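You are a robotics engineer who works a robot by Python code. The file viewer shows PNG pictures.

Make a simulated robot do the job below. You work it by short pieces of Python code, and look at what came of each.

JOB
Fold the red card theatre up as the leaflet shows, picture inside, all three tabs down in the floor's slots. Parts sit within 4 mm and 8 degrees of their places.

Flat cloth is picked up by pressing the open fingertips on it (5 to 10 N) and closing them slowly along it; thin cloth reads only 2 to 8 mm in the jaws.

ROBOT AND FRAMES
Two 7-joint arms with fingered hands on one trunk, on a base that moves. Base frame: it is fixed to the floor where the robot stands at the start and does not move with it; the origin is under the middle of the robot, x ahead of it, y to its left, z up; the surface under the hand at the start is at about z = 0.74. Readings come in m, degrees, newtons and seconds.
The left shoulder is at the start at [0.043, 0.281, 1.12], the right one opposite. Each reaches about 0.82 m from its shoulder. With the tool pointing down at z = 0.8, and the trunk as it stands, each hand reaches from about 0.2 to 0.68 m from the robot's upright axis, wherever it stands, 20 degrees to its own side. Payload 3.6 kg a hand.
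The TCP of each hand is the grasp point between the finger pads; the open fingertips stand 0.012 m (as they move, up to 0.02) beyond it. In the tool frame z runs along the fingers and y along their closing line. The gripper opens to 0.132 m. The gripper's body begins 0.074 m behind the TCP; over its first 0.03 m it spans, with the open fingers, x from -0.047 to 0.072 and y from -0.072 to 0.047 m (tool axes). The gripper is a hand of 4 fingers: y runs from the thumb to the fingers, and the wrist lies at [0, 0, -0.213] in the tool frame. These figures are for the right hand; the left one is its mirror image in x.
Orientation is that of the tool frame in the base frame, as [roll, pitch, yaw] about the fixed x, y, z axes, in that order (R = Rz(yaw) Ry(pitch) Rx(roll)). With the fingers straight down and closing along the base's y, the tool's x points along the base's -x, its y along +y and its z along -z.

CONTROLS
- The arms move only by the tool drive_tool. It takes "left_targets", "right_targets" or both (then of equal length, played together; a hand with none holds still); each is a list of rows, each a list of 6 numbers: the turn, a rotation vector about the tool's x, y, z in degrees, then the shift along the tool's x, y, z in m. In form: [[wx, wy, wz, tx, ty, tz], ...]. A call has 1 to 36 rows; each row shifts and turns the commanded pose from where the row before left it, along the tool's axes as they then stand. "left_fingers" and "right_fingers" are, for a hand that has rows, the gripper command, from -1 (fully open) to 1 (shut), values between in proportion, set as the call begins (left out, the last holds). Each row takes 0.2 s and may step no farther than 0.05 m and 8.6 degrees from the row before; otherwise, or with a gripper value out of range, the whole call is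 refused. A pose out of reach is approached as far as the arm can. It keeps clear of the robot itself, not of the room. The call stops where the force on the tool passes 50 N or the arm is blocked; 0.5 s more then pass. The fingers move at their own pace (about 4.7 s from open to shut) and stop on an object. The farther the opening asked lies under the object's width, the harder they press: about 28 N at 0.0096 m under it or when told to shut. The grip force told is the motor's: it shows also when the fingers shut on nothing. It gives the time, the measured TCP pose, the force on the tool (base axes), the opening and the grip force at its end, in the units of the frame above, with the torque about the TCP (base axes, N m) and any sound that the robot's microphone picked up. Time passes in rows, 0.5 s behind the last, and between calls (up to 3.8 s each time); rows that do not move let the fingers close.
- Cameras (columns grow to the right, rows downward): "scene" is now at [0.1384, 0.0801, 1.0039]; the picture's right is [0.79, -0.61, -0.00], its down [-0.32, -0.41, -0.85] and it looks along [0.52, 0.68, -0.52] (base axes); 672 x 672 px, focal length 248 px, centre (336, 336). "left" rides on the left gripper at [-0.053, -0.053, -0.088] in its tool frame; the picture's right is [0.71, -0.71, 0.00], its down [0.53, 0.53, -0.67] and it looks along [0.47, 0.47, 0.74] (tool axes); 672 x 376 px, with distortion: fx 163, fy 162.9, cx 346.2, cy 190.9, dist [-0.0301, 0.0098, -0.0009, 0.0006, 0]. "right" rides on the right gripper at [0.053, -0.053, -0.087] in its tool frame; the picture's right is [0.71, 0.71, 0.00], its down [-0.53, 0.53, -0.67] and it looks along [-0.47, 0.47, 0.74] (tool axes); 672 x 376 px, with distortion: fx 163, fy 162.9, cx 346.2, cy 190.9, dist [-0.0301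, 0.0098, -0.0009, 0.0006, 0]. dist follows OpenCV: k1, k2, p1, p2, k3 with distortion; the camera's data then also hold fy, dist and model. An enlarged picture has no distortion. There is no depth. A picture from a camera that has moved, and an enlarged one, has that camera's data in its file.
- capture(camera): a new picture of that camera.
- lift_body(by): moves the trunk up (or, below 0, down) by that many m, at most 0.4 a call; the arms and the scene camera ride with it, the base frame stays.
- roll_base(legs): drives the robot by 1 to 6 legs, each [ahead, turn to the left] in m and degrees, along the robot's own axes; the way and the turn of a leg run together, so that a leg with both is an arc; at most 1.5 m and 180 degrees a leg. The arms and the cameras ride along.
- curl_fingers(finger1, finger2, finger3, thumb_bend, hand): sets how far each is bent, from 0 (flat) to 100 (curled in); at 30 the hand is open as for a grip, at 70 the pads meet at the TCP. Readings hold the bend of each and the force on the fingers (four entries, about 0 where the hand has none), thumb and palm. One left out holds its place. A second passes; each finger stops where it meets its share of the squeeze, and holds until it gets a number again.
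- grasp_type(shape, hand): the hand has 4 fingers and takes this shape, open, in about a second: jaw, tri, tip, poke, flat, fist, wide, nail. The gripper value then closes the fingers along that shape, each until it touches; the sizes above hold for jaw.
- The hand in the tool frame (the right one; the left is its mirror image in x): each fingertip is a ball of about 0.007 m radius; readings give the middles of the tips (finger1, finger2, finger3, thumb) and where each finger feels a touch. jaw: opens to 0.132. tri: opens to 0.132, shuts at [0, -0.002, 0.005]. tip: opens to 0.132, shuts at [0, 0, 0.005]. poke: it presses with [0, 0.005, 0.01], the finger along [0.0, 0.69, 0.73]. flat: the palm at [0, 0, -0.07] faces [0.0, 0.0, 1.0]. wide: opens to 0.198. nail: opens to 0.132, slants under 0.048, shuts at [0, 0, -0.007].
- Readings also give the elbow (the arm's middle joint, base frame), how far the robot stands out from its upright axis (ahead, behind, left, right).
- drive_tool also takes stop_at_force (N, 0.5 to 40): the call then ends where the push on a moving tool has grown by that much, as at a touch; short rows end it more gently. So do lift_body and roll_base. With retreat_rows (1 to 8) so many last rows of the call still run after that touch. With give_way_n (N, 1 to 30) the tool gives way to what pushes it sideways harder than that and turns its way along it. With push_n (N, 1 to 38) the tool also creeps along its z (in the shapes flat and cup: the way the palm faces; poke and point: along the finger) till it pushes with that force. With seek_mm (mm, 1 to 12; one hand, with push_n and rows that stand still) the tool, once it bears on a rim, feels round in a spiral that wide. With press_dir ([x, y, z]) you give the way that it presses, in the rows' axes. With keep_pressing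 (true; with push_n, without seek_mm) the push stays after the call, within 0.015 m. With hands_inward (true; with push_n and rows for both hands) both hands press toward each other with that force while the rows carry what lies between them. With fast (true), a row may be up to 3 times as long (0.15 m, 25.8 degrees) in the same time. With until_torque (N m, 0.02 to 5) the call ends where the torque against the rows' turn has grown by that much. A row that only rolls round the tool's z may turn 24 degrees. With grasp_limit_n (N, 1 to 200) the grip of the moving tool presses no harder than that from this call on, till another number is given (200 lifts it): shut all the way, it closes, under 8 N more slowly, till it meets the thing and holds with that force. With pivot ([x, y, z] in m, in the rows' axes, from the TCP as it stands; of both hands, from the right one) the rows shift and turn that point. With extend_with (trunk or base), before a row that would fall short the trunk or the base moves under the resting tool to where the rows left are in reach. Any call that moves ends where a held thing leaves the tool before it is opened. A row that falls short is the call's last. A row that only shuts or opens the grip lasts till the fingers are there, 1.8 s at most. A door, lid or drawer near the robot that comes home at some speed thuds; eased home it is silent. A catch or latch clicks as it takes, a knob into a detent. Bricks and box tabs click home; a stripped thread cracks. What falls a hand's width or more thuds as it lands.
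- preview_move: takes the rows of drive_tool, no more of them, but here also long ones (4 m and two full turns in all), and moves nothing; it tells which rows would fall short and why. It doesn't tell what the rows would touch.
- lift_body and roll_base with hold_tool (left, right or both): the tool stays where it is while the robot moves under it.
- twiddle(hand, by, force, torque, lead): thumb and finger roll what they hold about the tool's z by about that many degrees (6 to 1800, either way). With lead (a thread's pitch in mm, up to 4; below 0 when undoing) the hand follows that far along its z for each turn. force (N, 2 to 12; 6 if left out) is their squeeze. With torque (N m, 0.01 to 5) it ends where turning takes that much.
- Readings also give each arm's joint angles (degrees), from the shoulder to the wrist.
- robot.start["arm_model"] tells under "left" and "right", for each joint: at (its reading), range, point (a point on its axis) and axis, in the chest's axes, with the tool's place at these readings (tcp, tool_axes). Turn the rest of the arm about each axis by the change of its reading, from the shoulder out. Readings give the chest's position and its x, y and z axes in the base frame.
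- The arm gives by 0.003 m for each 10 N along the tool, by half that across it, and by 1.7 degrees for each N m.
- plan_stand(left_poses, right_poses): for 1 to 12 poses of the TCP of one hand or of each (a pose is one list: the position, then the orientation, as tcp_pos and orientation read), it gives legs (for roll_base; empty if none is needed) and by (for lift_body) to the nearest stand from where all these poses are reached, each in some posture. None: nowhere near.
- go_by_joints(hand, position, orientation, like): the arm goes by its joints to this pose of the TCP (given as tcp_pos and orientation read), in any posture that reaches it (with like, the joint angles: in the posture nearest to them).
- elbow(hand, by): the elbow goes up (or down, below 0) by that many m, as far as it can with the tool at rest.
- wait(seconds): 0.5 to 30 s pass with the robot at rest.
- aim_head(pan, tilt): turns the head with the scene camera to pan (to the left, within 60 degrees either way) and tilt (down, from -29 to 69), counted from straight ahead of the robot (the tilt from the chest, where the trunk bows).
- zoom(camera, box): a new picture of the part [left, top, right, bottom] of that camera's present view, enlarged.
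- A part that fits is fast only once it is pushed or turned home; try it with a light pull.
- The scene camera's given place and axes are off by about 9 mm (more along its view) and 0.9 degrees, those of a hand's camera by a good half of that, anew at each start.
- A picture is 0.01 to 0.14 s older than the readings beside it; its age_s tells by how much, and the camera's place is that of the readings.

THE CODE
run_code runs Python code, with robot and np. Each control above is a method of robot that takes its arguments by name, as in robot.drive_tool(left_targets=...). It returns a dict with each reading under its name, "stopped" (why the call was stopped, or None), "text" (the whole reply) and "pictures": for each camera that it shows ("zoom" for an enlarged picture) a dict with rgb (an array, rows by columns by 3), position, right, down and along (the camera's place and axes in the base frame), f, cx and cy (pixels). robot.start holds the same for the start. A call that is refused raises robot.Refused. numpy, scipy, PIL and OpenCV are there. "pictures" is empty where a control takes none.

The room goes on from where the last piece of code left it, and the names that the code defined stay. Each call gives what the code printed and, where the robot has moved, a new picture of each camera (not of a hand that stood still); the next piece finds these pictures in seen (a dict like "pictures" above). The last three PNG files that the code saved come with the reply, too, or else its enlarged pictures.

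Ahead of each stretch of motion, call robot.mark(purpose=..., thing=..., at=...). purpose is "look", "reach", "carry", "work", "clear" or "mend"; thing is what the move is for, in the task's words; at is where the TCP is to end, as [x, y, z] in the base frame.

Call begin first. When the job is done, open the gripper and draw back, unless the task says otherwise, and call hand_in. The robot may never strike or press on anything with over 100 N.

Request:
begin()

```text
The code runs in /workdir/runs/start0.
time_s: 0.0
left_tcp_pos: [0.3563, 0.4232, 1.039]
left_orientation: [-179.9, 0.0, 180.0]
left_ft_force: [0.2, -0.2, -0.5]
left_torque: [0.04, 0.0, 0.0]
left_gripper_width: 0.1319
left_finger_force: 0.1
left_shape: jaw
left_bend: [30.0, 30.0, 30.0, 30.0]
left_finger forces: [0.0, 0.0, 0.0, 0.1, 0.1, 0.0]
left_fingertips: [[-0.0732, 0.0002, 0.0055], [0.0005, 0.0731, 0.005], [0.0729, 0.0007, 0.0054], [-0.0003, -0.0734, 0.0056]]
left_joint angles: [44.4, 91.1, -17.3, 115.9, -75.1, 107.8, -49.3]
left_elbow: [0.1317, 0.5809, 1.1583]
right_tcp_pos: [0.4169, 0.024, 0.9726]
right_orientation: [180.0, -0.1, 180.0]
right_ft_force: [0.2, 0.1, 0.4]
right_torque: [-0.03, -0.01, 0.01]
right_gripper_width: 0.1318
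right_finger_force: 0.0
right_shape: jaw
right_bend: [30.0, 30.0, 30.0, 30.0]
right_finger forces: [0.0, 0.1, 0.0, 0.0, 0.0, 0.1]
right_fingertips: [[0.0718, -0.0007, 0.0046], [0.0, 0.0724, 0.0047], [-0.0722, -0.0005, 0.0052], [-0.0007, -0.0732, 0.0046]]
right_joint angles: [81.1, 11.4, -47.3, 85.9, -105.9, 114.6, 172.5]
right_elbow: [0.3551, -0.2345, 1.0763]
trunk travel left (down, up): [-0.391, 0.284]
robot x, y, heading: [0.0011, -0.0011, 0.1]
stands out: [0.498, 0.25, 0.645, 0.347]
chest position: [0.01, -0.0003, 1.114]
chest axes: [[0.9991, 0.0, -0.0425], [0.0, 1.0, -0.0001], [0.0425, 0.0001, 0.9991]]
head pan, tilt: [52.6, 31.4]
at 0 s; pictures: scene, right, left
```

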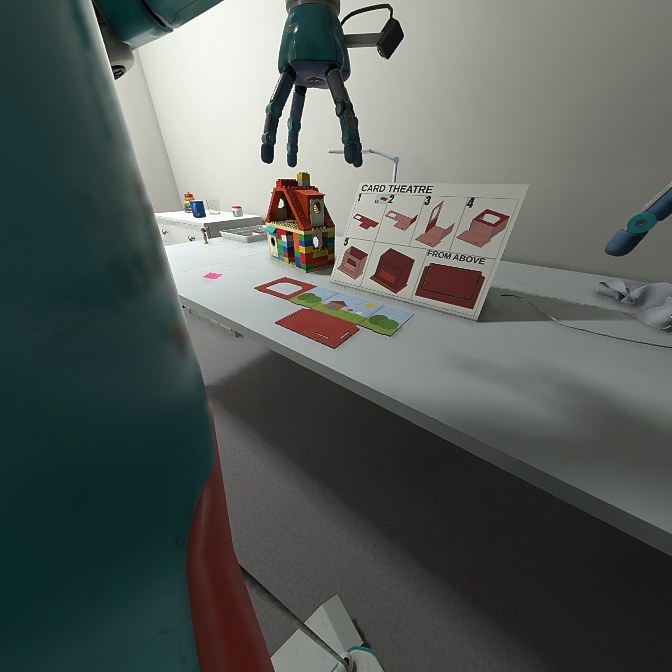

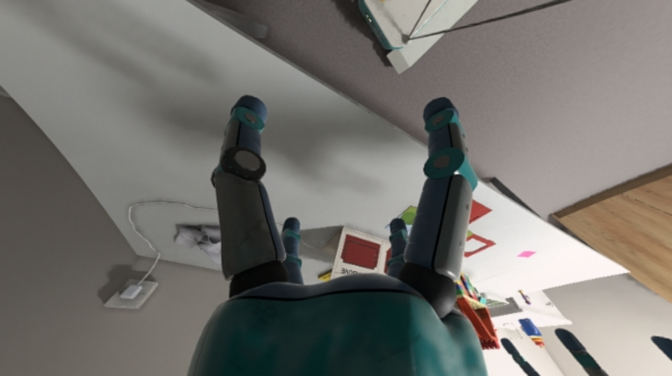

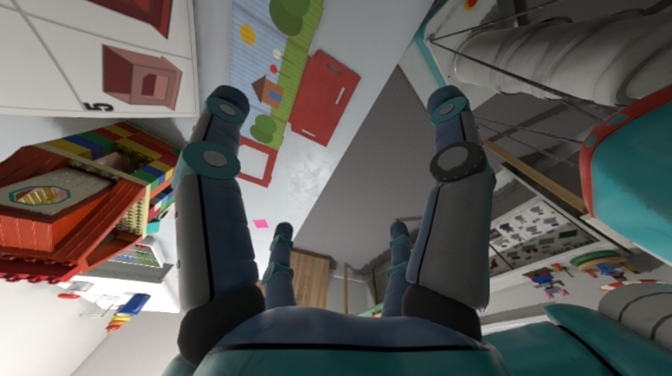

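```python
print(robot.start.keys())
print(robot.start['arm_model'])
a=robot.zoom(camera='scene',box=[325,160,535,370])
b=robot.zoom(camera='scene',box=[245,220,425,400])
print(a['text']); print({k:v for k,v in a['pictures']['zoom'].items() if k!='rgb'})
```

```text
dict_keys(['stopped', 'text', 'time_s', 'left_tcp_pos', 'left_orientation', 'left_ft_force', 'left_torque', 'left_gripper_width', 'left_finger_force', 'left_shape', 'left_bend', 'left_finger forces', 'left_fingertips', 'left_joint angles', 'left_elbow', 'right_tcp_pos', 'right_orientation', 'right_ft_force', 'right_torque', 'right_gripper_width', 'right_finger_force', 'right_shape', 'right_bend', 'right_finger forces', 'right_fingertips', 'right_joint angles', 'right_elbow', 'trunk travel left (down, up)', 'robot x, y, heading', 'stands out', 'chest position', 'chest axes', 'head pan, tilt', 'pictures', 'arm_model'])
{'left': {'at': [44.45, 91.1, -17.28, 115.91, -75.07, 107.83, -49.28], 'range': [[-66.0, 170.0], [-23.0, 147.0], [-147.0, 147.0], [2.0, 144.0], [-164.0, 164.0], [-115.0, 115.0], [-172.0, 172.0]], 'point': [[0.019, 0.2145, 0.0015], [0.0331, 0.2808, 0.007], [0.0512, 0.3722, 0.0159], [0.1193, 0.5792, 0.049], [0.2008, 0.5448, 0.0878], [0.3395, 0.4232, 0.1538], [0.3418, 0.4232, 0.0988]], 'axis': [[0.0002, -0.9553, -0.2956], [0.7133, -0.207, 0.6695], [-0.1939, -0.9764, -0.0952], [0.4311, 0.0024, -0.9023], [-0.7079, 0.6209, -0.3366], [0.6517, 0.758, 0.0278], [-0.0425, -0.0001, 0.9991]], 'slides': [False, False, False, False, False, False, False], 'tcp': [0.3485, 0.4232, -0.0589], 'tool_axes': [[-0.9991, -0.0002, -0.0425], [-0.0002, 1.0, 0.0001], [0.0425, 0.0001, -0.9991]]}, 'right': {'at': [81.06, 11.39, -47.3, 85.93, -105.85, 114.64, 172.47], 'range': [[-66.0, 170.0], [-23.0, 147.0], [-147.0, 147.0], [2.0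, 144.0], [-164.0, 164.0], [-115.0, 115.0], [-172.0, 172.0]], 'point': [[0.019, -0.2147, 0.0015], [0.0389, -0.2777, 0.0177], [0.1309, -0.2729, 0.0012], [0.3465, -0.2355, -0.0248], [0.3843, -0.1529, 0.008], [0.4041, 0.0236, 0.0906], [0.4065, 0.0236, 0.0356]], 'axis': [[-0.0002, -0.9554, 0.2955], [-0.1546, -0.2919, -0.9439], [0.9829, 0.0509, -0.1767], [0.1812, -0.4333, 0.8829], [0.1013, 0.9012, 0.4215], [-0.9905, 0.1309, -0.0419], [0.0422, -0.0001, -0.9991]], 'slides': [False, False, False, False, False, False, False], 'tcp': [0.4131, 0.0236, -0.1221], 'tool_axes': [[-0.9991, -0.0002, -0.0422], [-0.0002, 1.0, -0.0001], [0.0422, -0.0001, -0.9991]]}}
3.20 times; it has an f, cx and cy of its own
{'position': array([0.1384, 0.0801, 1.0039]), 'right': array([ 7.941e-01, -6.077e-01, -6.000e-04]), 'down': array([-0.3178, -0.4144, -0.8528]), 'along': array([ 0.518 ,  0.6775, -0.5222]), 'f': 793.9, 'cx': 35.2, 'cy': 563.2, 'age_s': 0.093}
at 0 s; pictures: 002_zoom.png, 003_zoom.png
```

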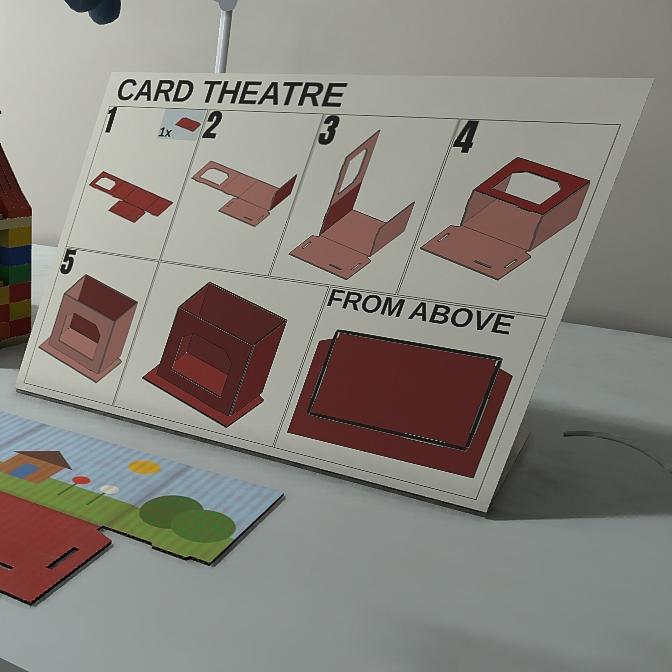

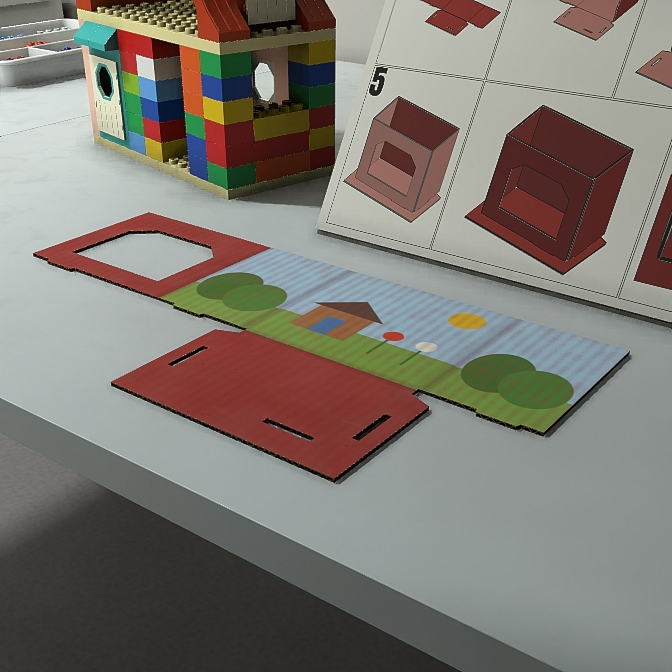

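```python
a=robot.zoom(camera='scene',box=[345,185,425,265])
b=robot.zoom(camera='scene',box=[410,175,525,290])
c=robot.zoom(camera='scene',box=[330,220,425,315])
```

```text
at 0 s; pictures: 004_zoom.png, 005_zoom.png, 006_zoom.png
```

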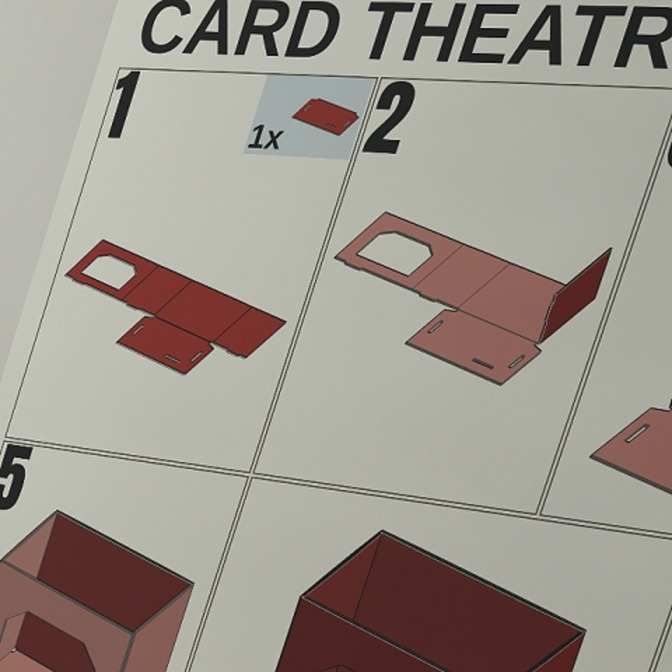

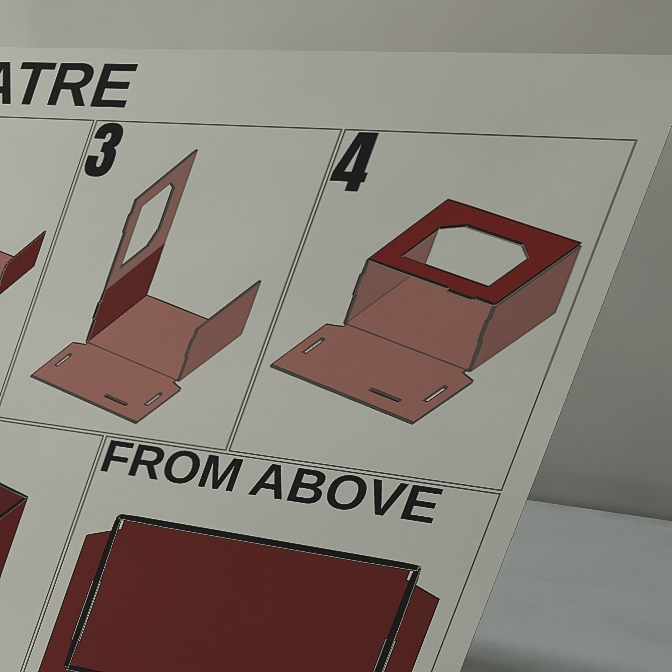

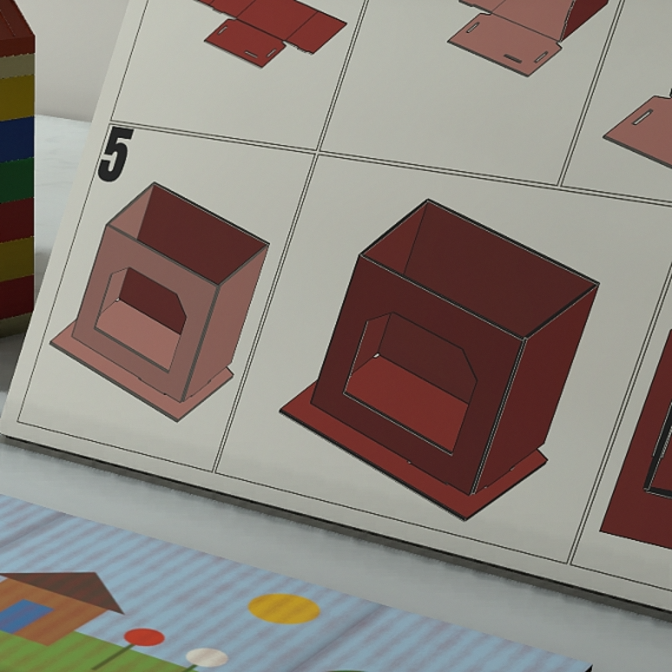

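```python
z1=robot.zoom(camera='scene',box=[248,250,348,350])['pictures']['zoom']
z2=robot.zoom(camera='scene',box=[315,265,420,370])['pictures']['zoom']
z3=robot.zoom(camera='left',box=[195,0,395,200])['pictures']['zoom']
print({k:v for k,v in z3.items() if k!='rgb'}, z3['rgb'].shape)
```

```text
{'position': array([0.4095, 0.3703, 1.1262]), 'right': array([-7.058e-01, -7.084e-01,  1.000e-04]), 'down': array([-0.5273,  0.5254,  0.6678]), 'along': array([-0.4731,  0.4712, -0.7444]), 'f': 301.1, 'cx': 433.0, 'cy': 360.1, 'age_s': 0.072} (378, 672, 3)
at 0 s; pictures: 007_zoom.png, 008_zoom.png, 009_zoom.png
```

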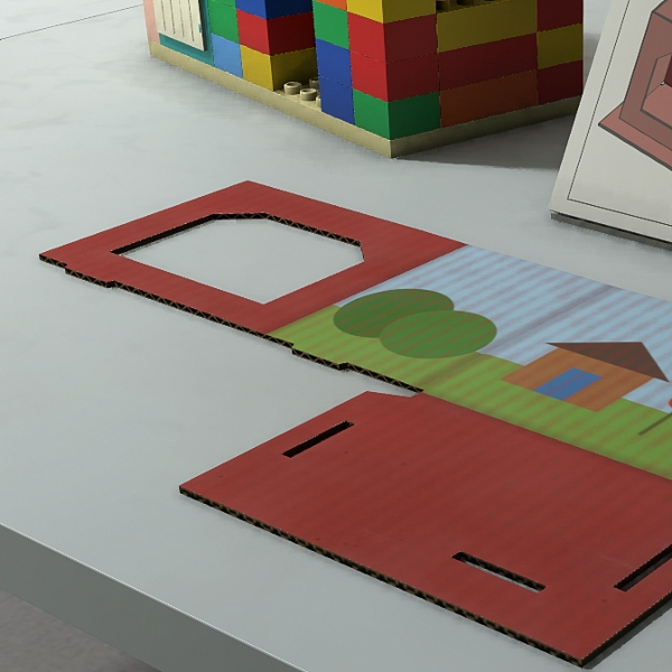

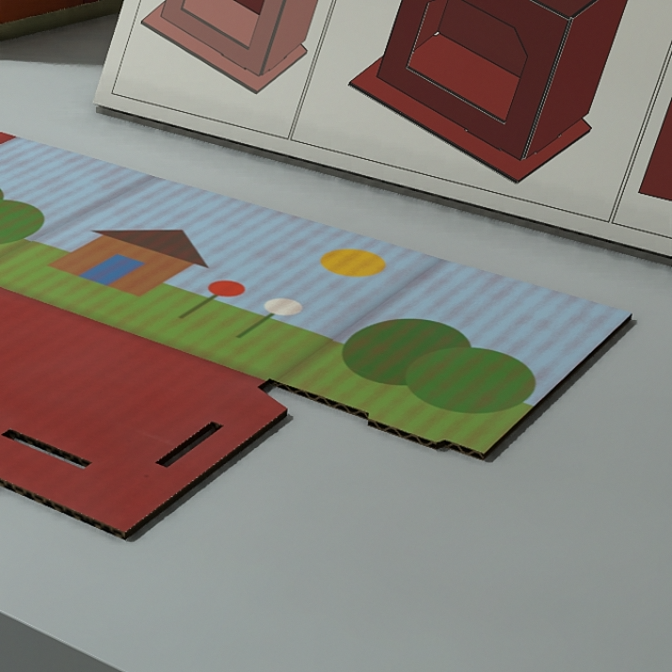

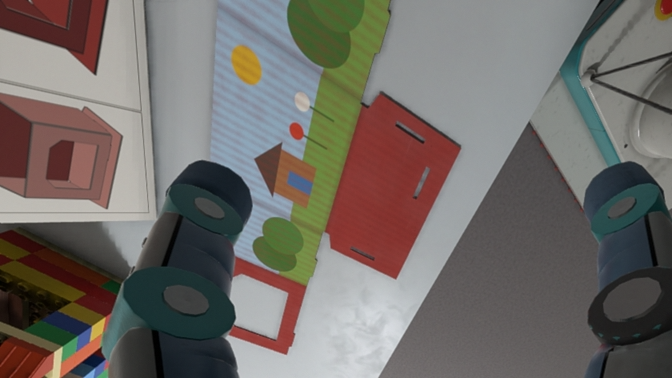

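```python
import cv2
from PIL import Image
from scipy.spatial.transform import Rotation as Rot
np.set_printoptions(precision=4,suppress=True,linewidth=160)
def proj(p,P):
    P=np.asarray(P,float); d=P-np.array(p['position'])
    x=d@np.array(p['right']); y=d@np.array(p['down']); z=d@np.array(p['along'])
    z=np.where(z<1e-4,1e-4,z)
    x=x/z;y=y/z
    if 'dist' in p and p['dist'] is not None:
        k1,k2,p1,p2,k3=p['dist']; r2=x*x+y*y
        c=1+k1*r2+k2*r2*r2+k3*r2**3
        x,y=x*c+2*p1*x*y+p2*(r2+2*x*x), y*c+p1*(r2+2*y*y)+2*p2*x*y
    return np.stack([p['f']*x+p['cx'],p.get('fy',p['f'])*y+p['cy']],-1)
def ray(p,uv):
    uv=np.array(uv,float)
    if 'dist' in p and p['dist'] is not None:
        K=np.array([[p['f'],0,p['cx']],[0,p.get('fy',p['f']),p['cy']],[0,0,1]])
        x,y=cv2.undistortPoints(uv.reshape(1,1,2),K,np.array(p['dist'])).ravel()
    else:
        x=(uv[0]-p['cx'])/p['f']; y=(uv[1]-p['cy'])/p['f']
    d=x*np.array(p['right'])+y*np.array(p['down'])+np.array(p['along'])
    return np.array(p['position']),d/np.linalg.norm(d)
def onz(p,uv,z):
    o,d=ray(p,uv); return o+d*(z-o[2])/d[2]
def top(p,x0,x1,y0,y1,z,s=1500,grid=0.05):
    H=int((x1-x0)*s);W=int((y1-y0)*s)
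    X=x1-np.arange(H)/s;Y=y1-np.arange(W)/s
    P=np.stack(np.broadcast_arrays(X[:,None],Y[None,:],z),-1)
    uv=proj(p,P).astype(np.float32)
    im=cv2.remap(np.ascontiguousarray(p['rgb']),uv[...,0],uv[...,1],cv2.INTER_CUBIC)
    if grid:
        for x in np.arange(np.ceil(x0/grid)*grid,x1,grid):
            r=int((x1-x)*s); cv2.line(im,(0,r),(12,r),(255,255,0),1); cv2.putText(im,'%.2f'%x,(14,r+4),0,0.4,(255,255,0),1)
            for y in np.arange(np.ceil(y0/grid)*grid,y1,grid):
                c=int((y1-y)*s); cv2.drawMarker(im,(c,r),(255,255,0),0,5)
        for y in np.arange(np.ceil(y0/grid)*grid,y1,grid):
            c=int((y1-y)*s); cv2.putText(im,'%.2f'%y,(c-14,12),0,0.4,(255,255,0),1)
    return im
def save(im,n): Image.fromarray(im).save(n)
zs=robot.zoom(camera='scene',box=[245,220,425,400])['pictures']['zoom']
zw=robot.zoom(camera='scene',box=[190,150,540,500])['pictures']['zoom']
save(top(zs,0.2,0.6,0.2,0.85,0.743),'t1.png')
save(top(robot.start['pictures']['left'],0.2,0.6,0.2,0.85,0.743),'t2.png')
save(top(zw,0.1,0.9,-0.1,1.0,0.74,900),'t3.png')
```

```text
at 0 s; pictures: t1.png, t2.png, t3.png
```

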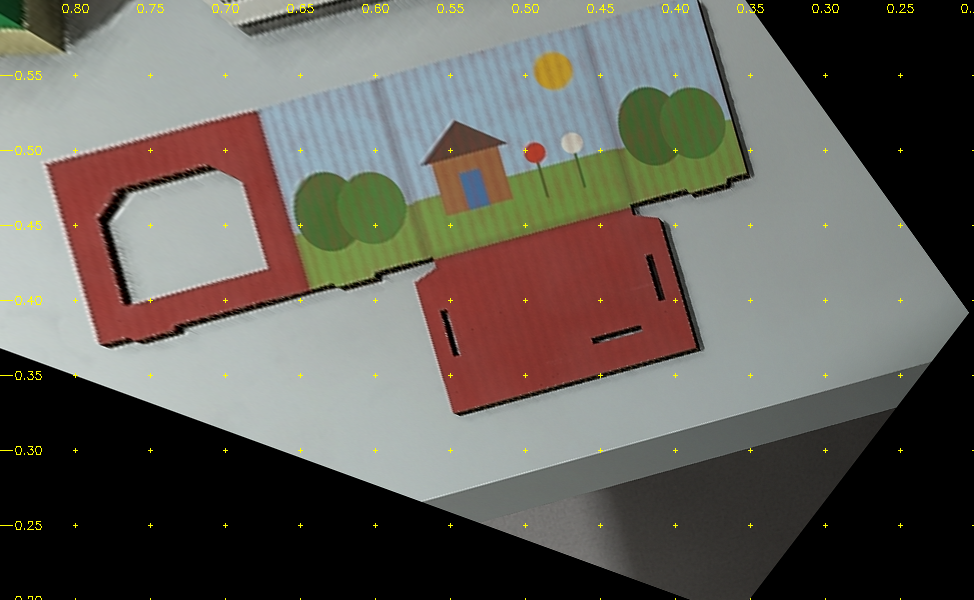

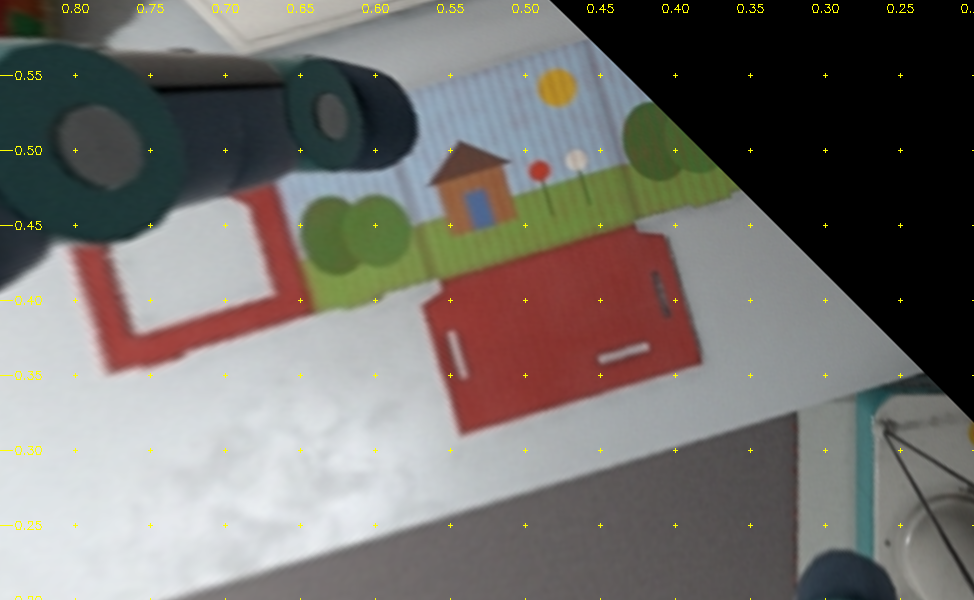

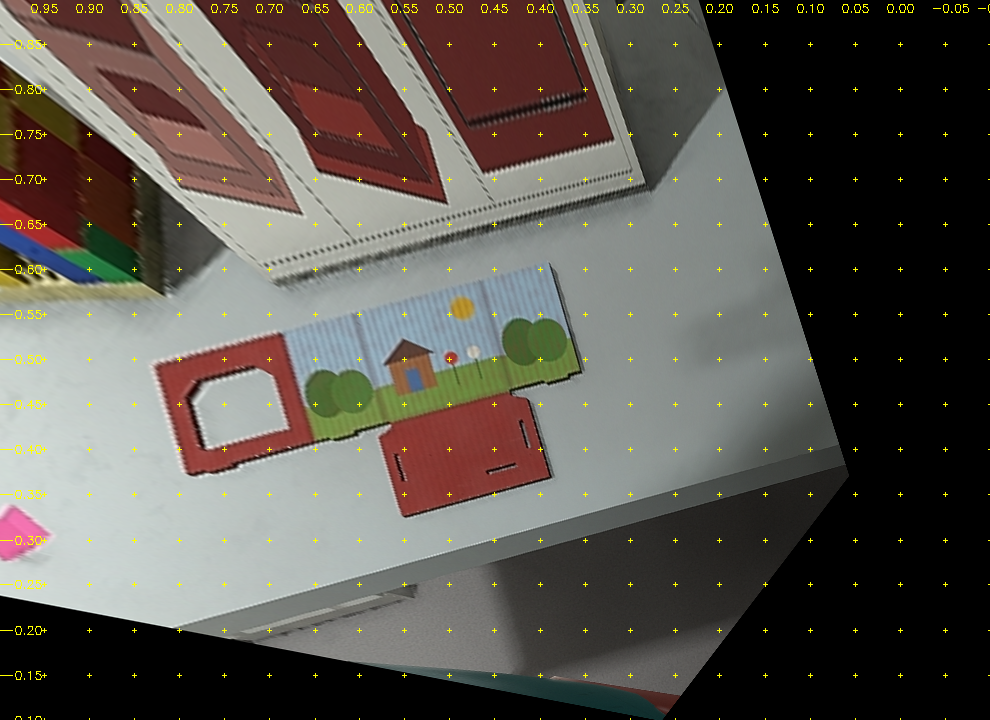

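```python
h1=robot.zoom(camera='scene',box=[235,0,415,180])['pictures']['zoom']
h2=robot.zoom(camera='scene',box=[582,180,672,270])['pictures']['zoom']
h3=robot.zoom(camera='left',box=[245,200,435,320])['pictures']['zoom']
print({k:v for k,v in robot.start['pictures']['left'].items() if k!='rgb'})
```

```text
{'position': array([0.4095, 0.3703, 1.1262]), 'right': array([-0.7058, -0.7084,  0.0001]), 'down': array([-0.5273,  0.5254,  0.6678]), 'along': array([-0.4731,  0.4712, -0.7444]), 'f': 163.0, 'cx': 346.2, 'cy': 190.9, 'fy': 162.9, 'dist': array([-0.0301,  0.0098, -0.0009,  0.0006,  0.    ]), 'model': 'radial', 'age_s': 0.072}
at 0 s; pictures: 012_zoom.png, 013_zoom.png, 014_zoom.png
```

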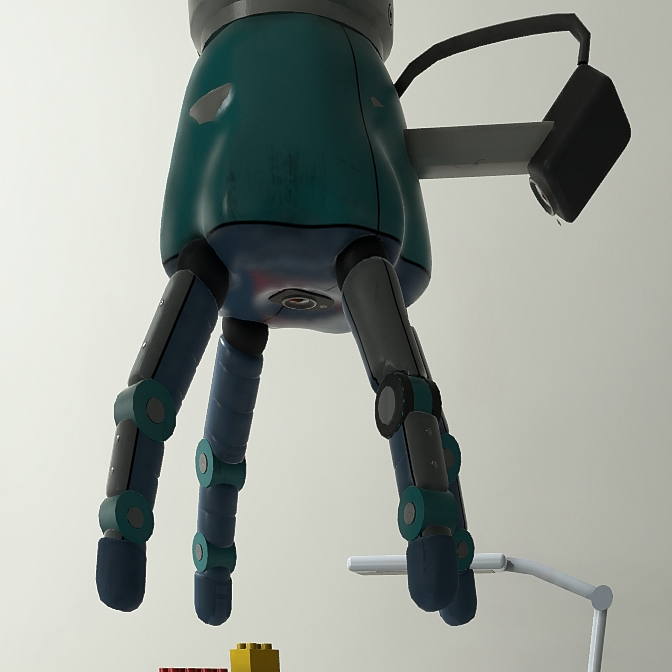

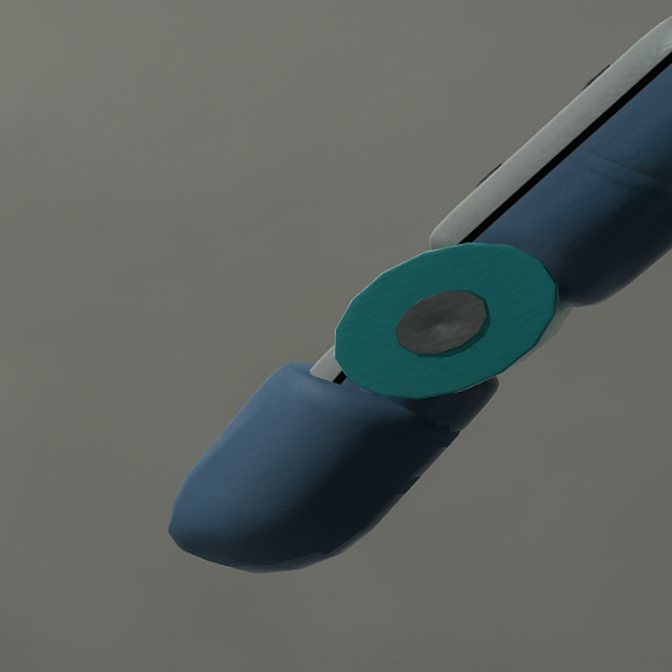

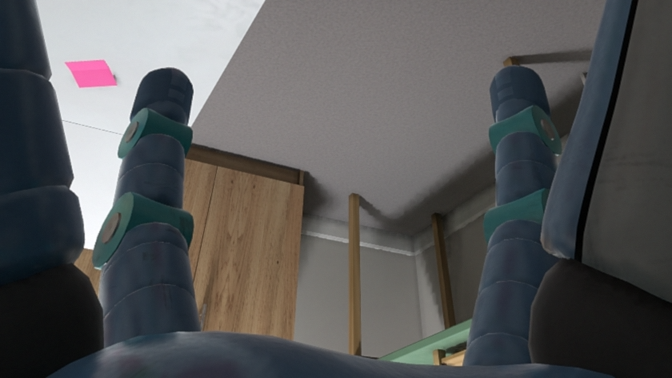

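```python
P=robot.start['pictures']
save(top(P['left'],-0.8,0.8,-0.6,1.4,0.0,450,0.2),'t1.png')
save(top(P['right'],-0.8,0.8,-0.6,1.4,0.0,450,0.2),'t2.png')
save(top(P['scene'],-0.4,1.2,-0.6,1.4,0.0,450,0.2),'t3.png')
```

```text
at 0 s; pictures: t1.png, t2.png, t3.png
```

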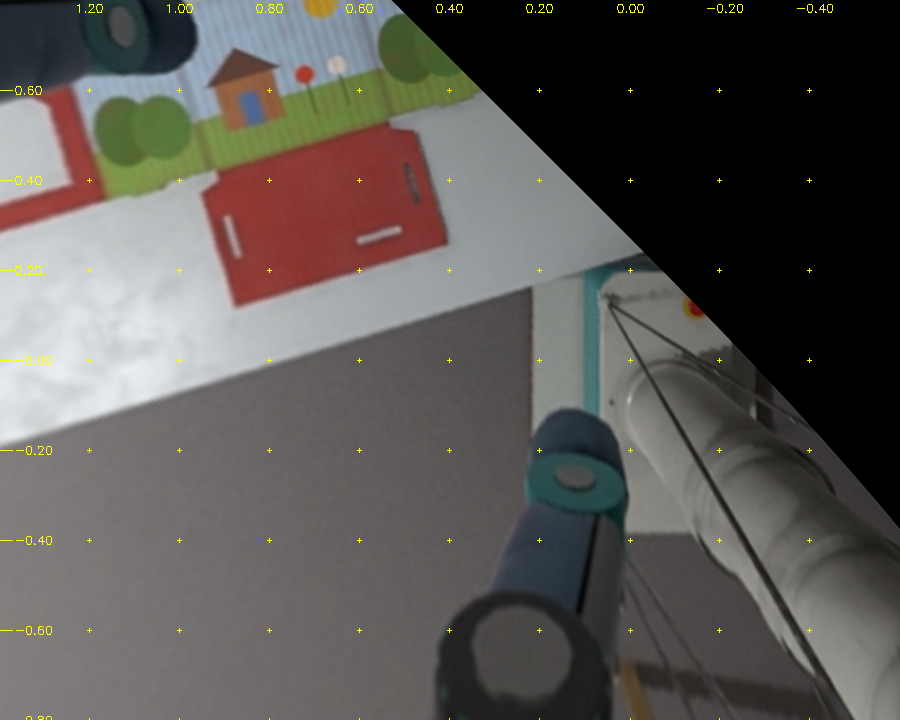

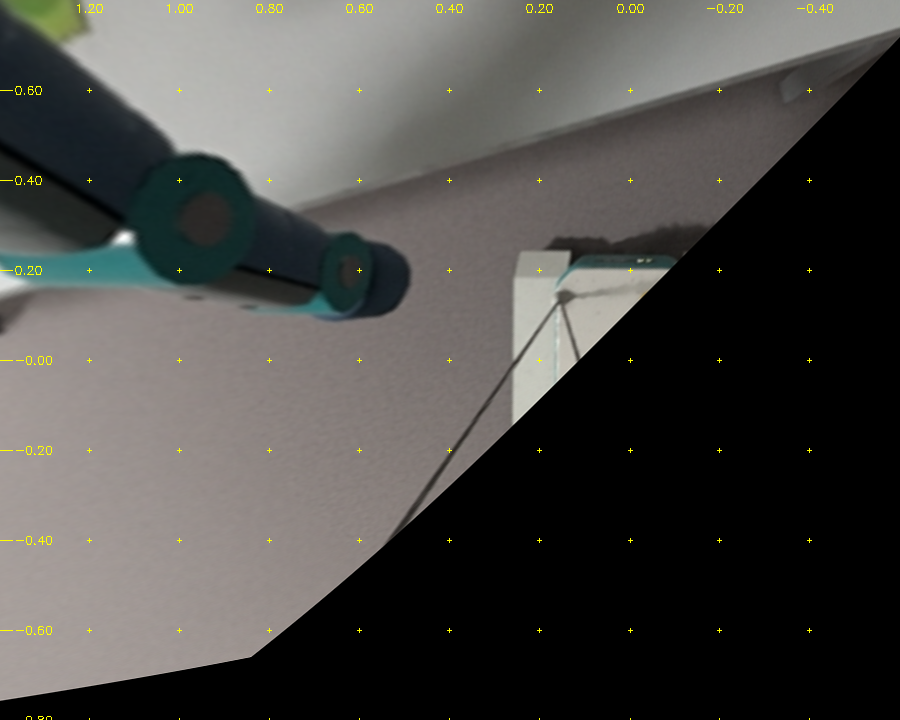

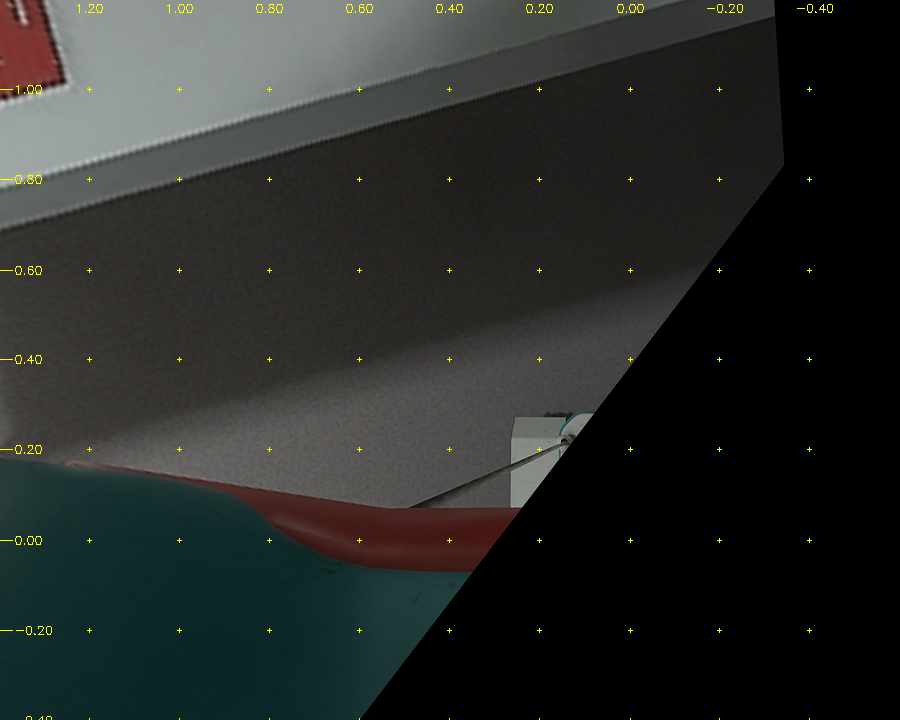

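```python
h1=robot.zoom(camera='scene',box=[130,180,330,380])['pictures']['zoom']
h2=robot.zoom(camera='right',box=[300,0,672,210])['pictures']['zoom']
h3=robot.zoom(camera='left',box=[336,0,672,300])['pictures']['zoom']
```

```text
at 0 s; pictures: 015_zoom.png, 016_zoom.png, 017_zoom.png
```

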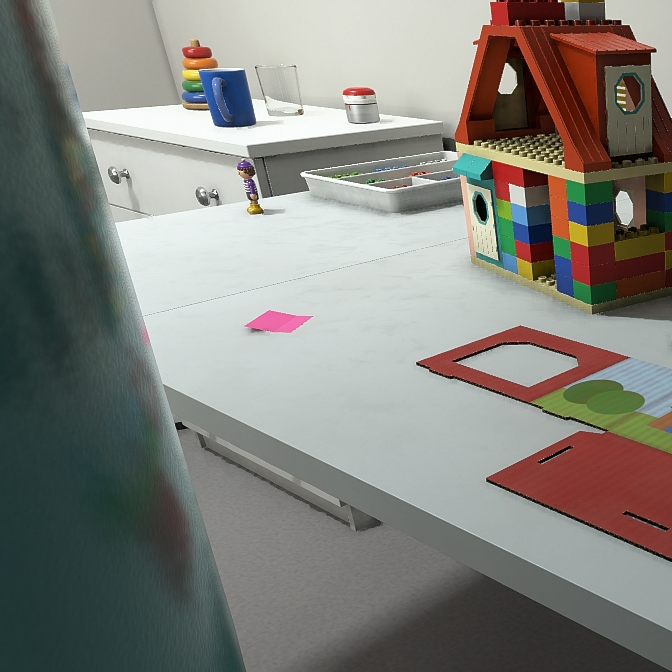

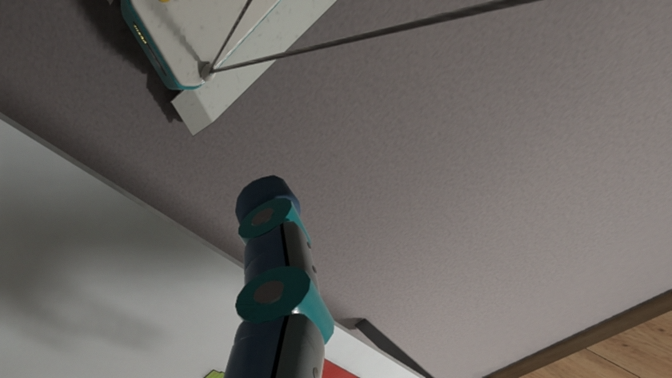

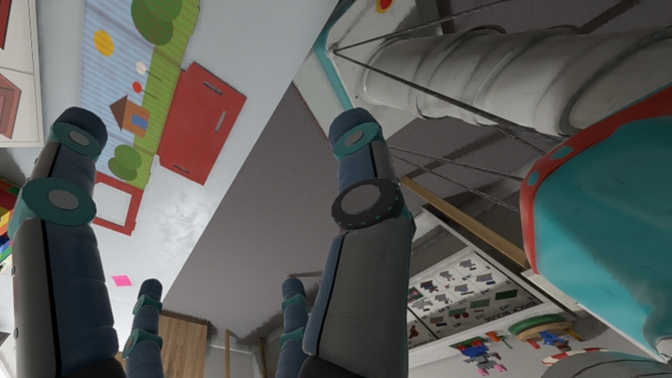

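```python
h1=robot.zoom(camera='left',box=[470,130,672,330])['pictures']['zoom']
L=P['left']
for uv in [(490,153),(552,197),(346,263),(370,266),(392,222),(330,258),(300,248)]:
    print(uv,onz(L,uv,0),onz(L,uv,0.72))
for uv in [(545,195),(590,240),(495,275),(600,262),(540,278)]:
    o,d=ray(L,uv); print(uv,d, [ (o+d*(x-o[0])/d[0]).round(2) for x in (-0.7,-1.0)])
save(top(P['left'],-1.6,0.8,-0.8,2.0,0.74,330,0.2),'t1.png')
save(h1['rgb'],'t2.png')
```

```text
(490, 153) [-0.8166  0.0104  0.    ] [-0.0327  0.2405  0.72  ]
(552, 197) [-1.7937 -0.2907  0.    ] [-0.3852  0.1319  0.72  ]
(346, 263) [-1.3728  2.1505  0.    ] [-0.2334  1.0124  0.72  ]
(370, 266) [-1.7224  1.9559  0.    ] [-0.3594  0.9422  0.72  ]
(392, 222) [-1.0031  1.0504  0.    ] [-0.1     0.6156  0.72  ]
(330, 258) [-1.0864  2.2007  0.    ] [-0.13    1.0305  0.72  ]
(300, 248) [-0.6041  2.2722  0.    ] [0.0439 1.0563 0.72  ]
(545, 195) [-0.8554 -0.2485 -0.4545] [array([-0.7 ,  0.05,  0.54]), array([-1.  , -0.04,  0.38])]
(590, 240) [-0.9259 -0.2395 -0.2923] [array([-0.7 ,  0.08,  0.78]), array([-1.  ,  0.01,  0.68])]
(495, 275) [-0.9618  0.0604 -0.2669] [array([-0.7 ,  0.44,  0.82]), array([-1.  ,  0.46,  0.74])]
(600, 262) [-0.9485 -0.2135 -0.2343] [array([-0.7 ,  0.12,  0.85]), array([-1.  ,  0.05,  0.78])]
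(540, 278) [-0.972  -0.0607 -0.2269] [array([-0.7 ,  0.3 ,  0.87]), array([-1.  ,  0.28,  0.8 ])]
at 0 s; pictures: t1.png, t2.png
```

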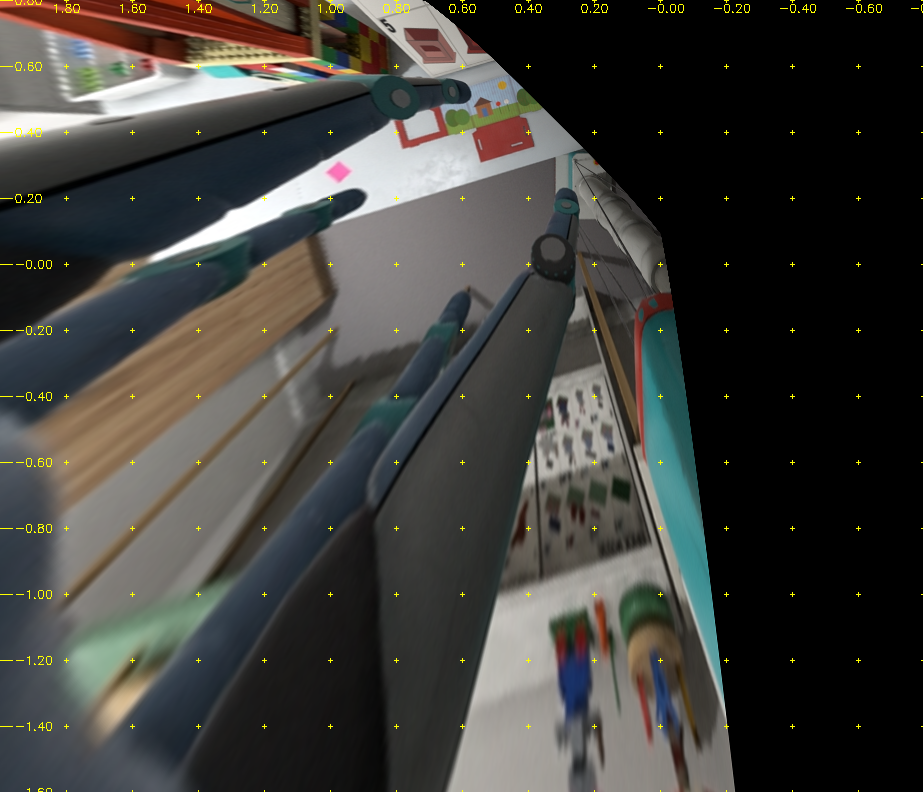

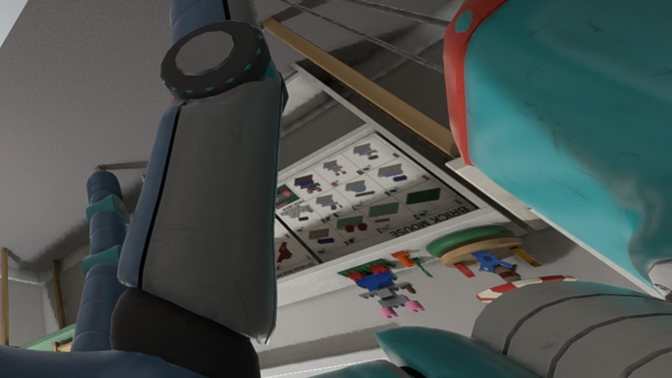

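```python
robot.mark(purpose='reach',thing='red card theatre',at=[0.447,0.533,0.973])
r=robot.roll_base(legs=[[0,82.3],[0.398,0],[0,-66.4]])
print(r['text'])
r=robot.aim_head(pan=0,tilt=45)
print(r['text'][-300:])
```

```text
time_s: 9.5
left_tcp_pos: [0.271, 0.9045, 1.0385]
left_orientation: [-179.9, -0.2, -163.8]
left_ft_force: [-0.5, 0.8, -0.2]
left_torque: [-0.04, -0.01, -0.02]
left_gripper_width: 0.1319
left_finger_force: 0.0
left_shape: jaw
left_bend: [30.0, 30.0, 30.0, 30.0]
left_finger forces: [0.0, 0.0, 0.0, 0.0, 0.0, 0.0]
left_fingertips: [[-0.0732, 0.0002, 0.0055], [0.0005, 0.0731, 0.005], [0.0729, 0.0007, 0.0054], [-0.0003, -0.0734, 0.0056]]
left_joint angles: [44.5, 91.0, -17.3, 115.9, -75.0, 107.9, -49.2]
left_elbow: [0.0115, 0.9919, 1.1588]
right_tcp_pos: [0.4414, 0.5379, 0.9742]
right_orientation: [180.0, -0.1, -163.7]
right_ft_force: [-0.9, 0.5, -0.4]
right_torque: [-0.02, -0.01, 0.0]
right_gripper_width: 0.1318
right_finger_force: 0.0
right_shape: jaw
right_bend: [30.0, 30.0, 30.0, 30.0]
right_finger forces: [0.0, 0.0, 0.0, 0.1, 0.1, 0.1]
right_fingertips: [[0.0718, -0.0007, 0.0046], [0.0, 0.0724, 0.0047], [-0.0722, -0.0005, 0.0052], [-0.0007, -0.0732, 0.0046]]
right_joint angles: [81.1, 11.4, -47.3, 85.8, -105.8, 114.6, 172.4]
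right_elbow: [0.4535, 0.2734, 1.0741]
trunk travel left (down, up): [-0.391, 0.284]
robot x, y, heading: [0.0477, 0.3991, 16.3]
stands out: [0.498, 0.26, 0.645, 0.347]
chest position: [0.0551, 0.4021, 1.1142]
chest axes: [[0.9595, 0.2786, -0.0422], [-0.2789, 0.9603, -0.0001], [0.0405, 0.0119, 0.9991]]
head pan, tilt: [52.6, 31.4]
0747]
trunk travel left (down, up): [-0.391, 0.284]
robot x, y, heading: [0.0477, 0.3991, 16.3]
stands out: [0.498, 0.261, 0.645, 0.347]
chest position: [0.0554, 0.4021, 1.1142]
chest axes: [[0.9595, 0.2785, -0.0425], [-0.2788, 0.9604, -0.0001], [0.0408, 0.0119, 0.9991]]
head pan, tilt: [-0.1, 45.0]
at 11 s; pictures: scene, right, left
```

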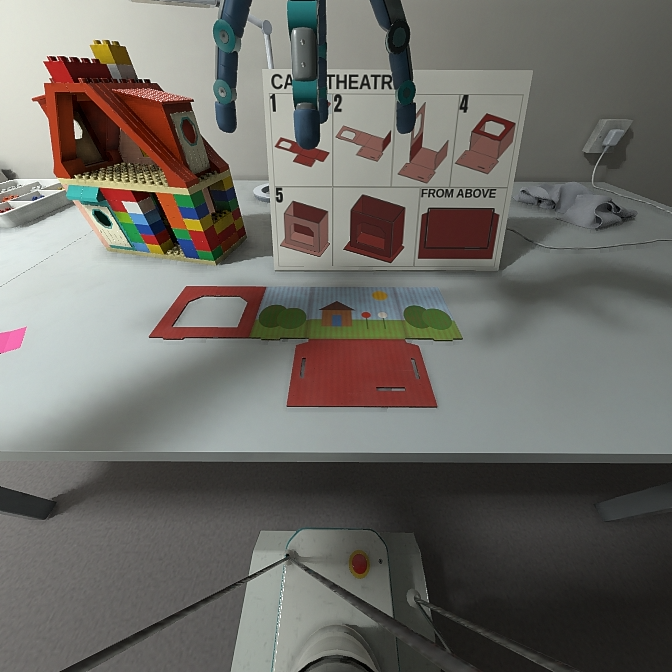

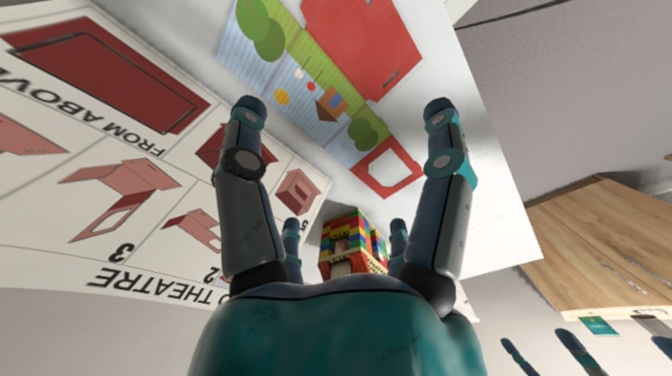

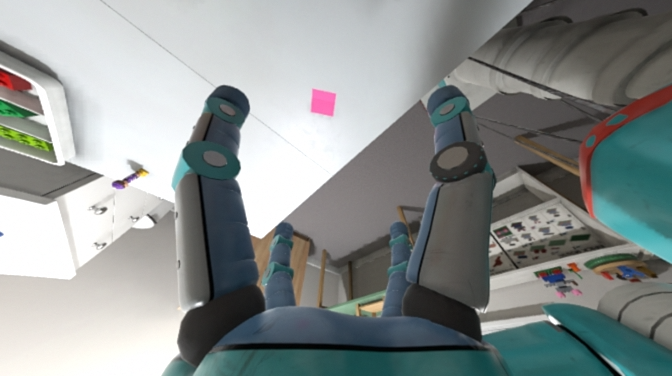

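```python
R1=r; S1=dict(seen)
def Z(cam,box): return robot.zoom(camera=cam,box=[int(round(b)) for b in box])['pictures']['zoom']
def meta(p): return {k:v for k,v in p.items() if k!='rgb'}
print(meta(seen['scene']))
zA=Z('scene',[280,250,470,440]); zB=Z('scene',[140,230,320,410]); zC=Z('scene',[260,50,540,330])
```

```text
{'position': array([0.2077, 0.4453, 0.9812]), 'right': array([ 0.2774, -0.9608,  0.0001]), 'down': array([-0.6798, -0.1963, -0.7066]), 'along': array([ 0.6789,  0.196 , -0.7076]), 'f': 248.1, 'cx': 336.0, 'cy': 336.0, 'age_s': 0.08}
at 11 s; pictures: 022_zoom.png, 023_zoom.png, 024_zoom.png
```

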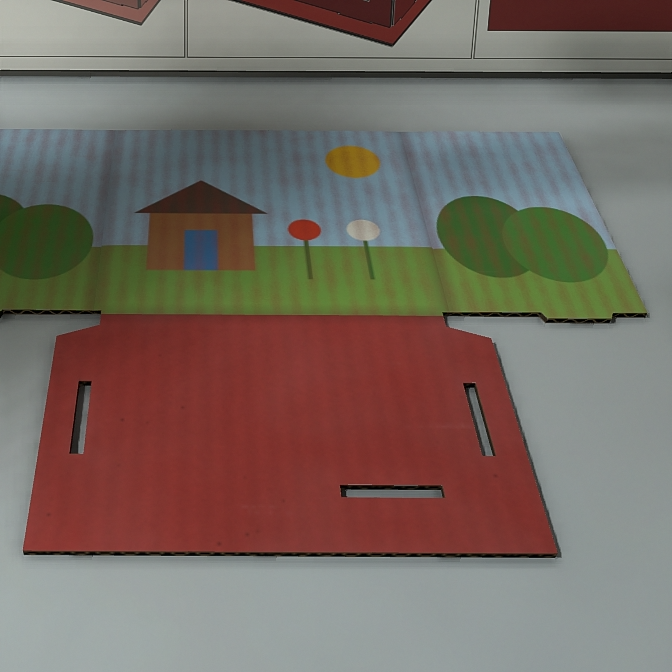

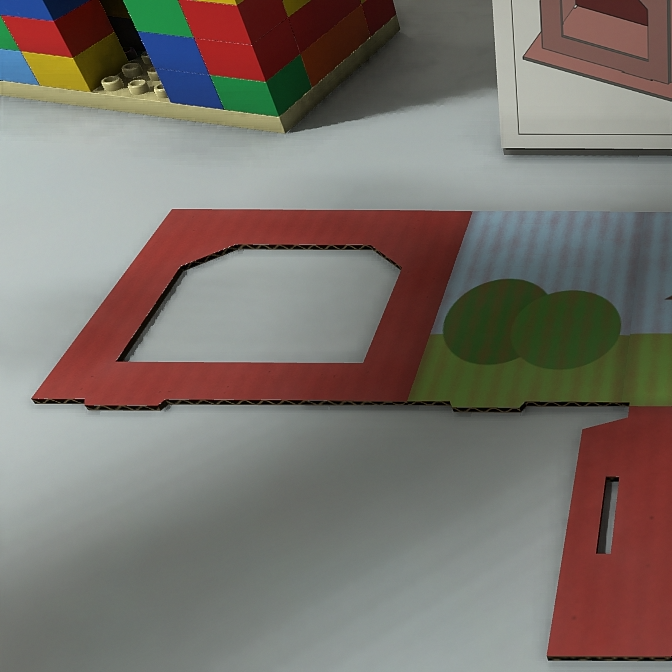

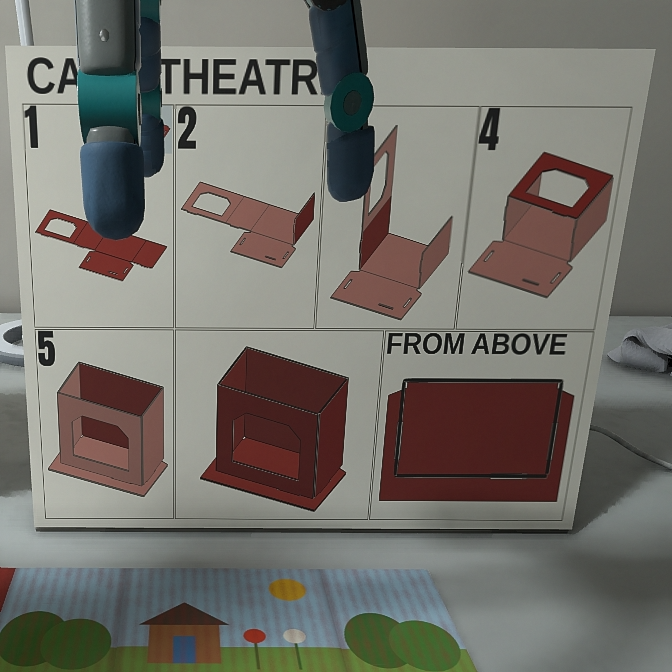

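```python
zD=Z('scene',[360,305,472,417]); zE=Z('scene',[245,305,357,417]); zF=Z('scene',[405,175,517,287])
```

```text
at 11 s; pictures: 025_zoom.png, 026_zoom.png, 027_zoom.png
```

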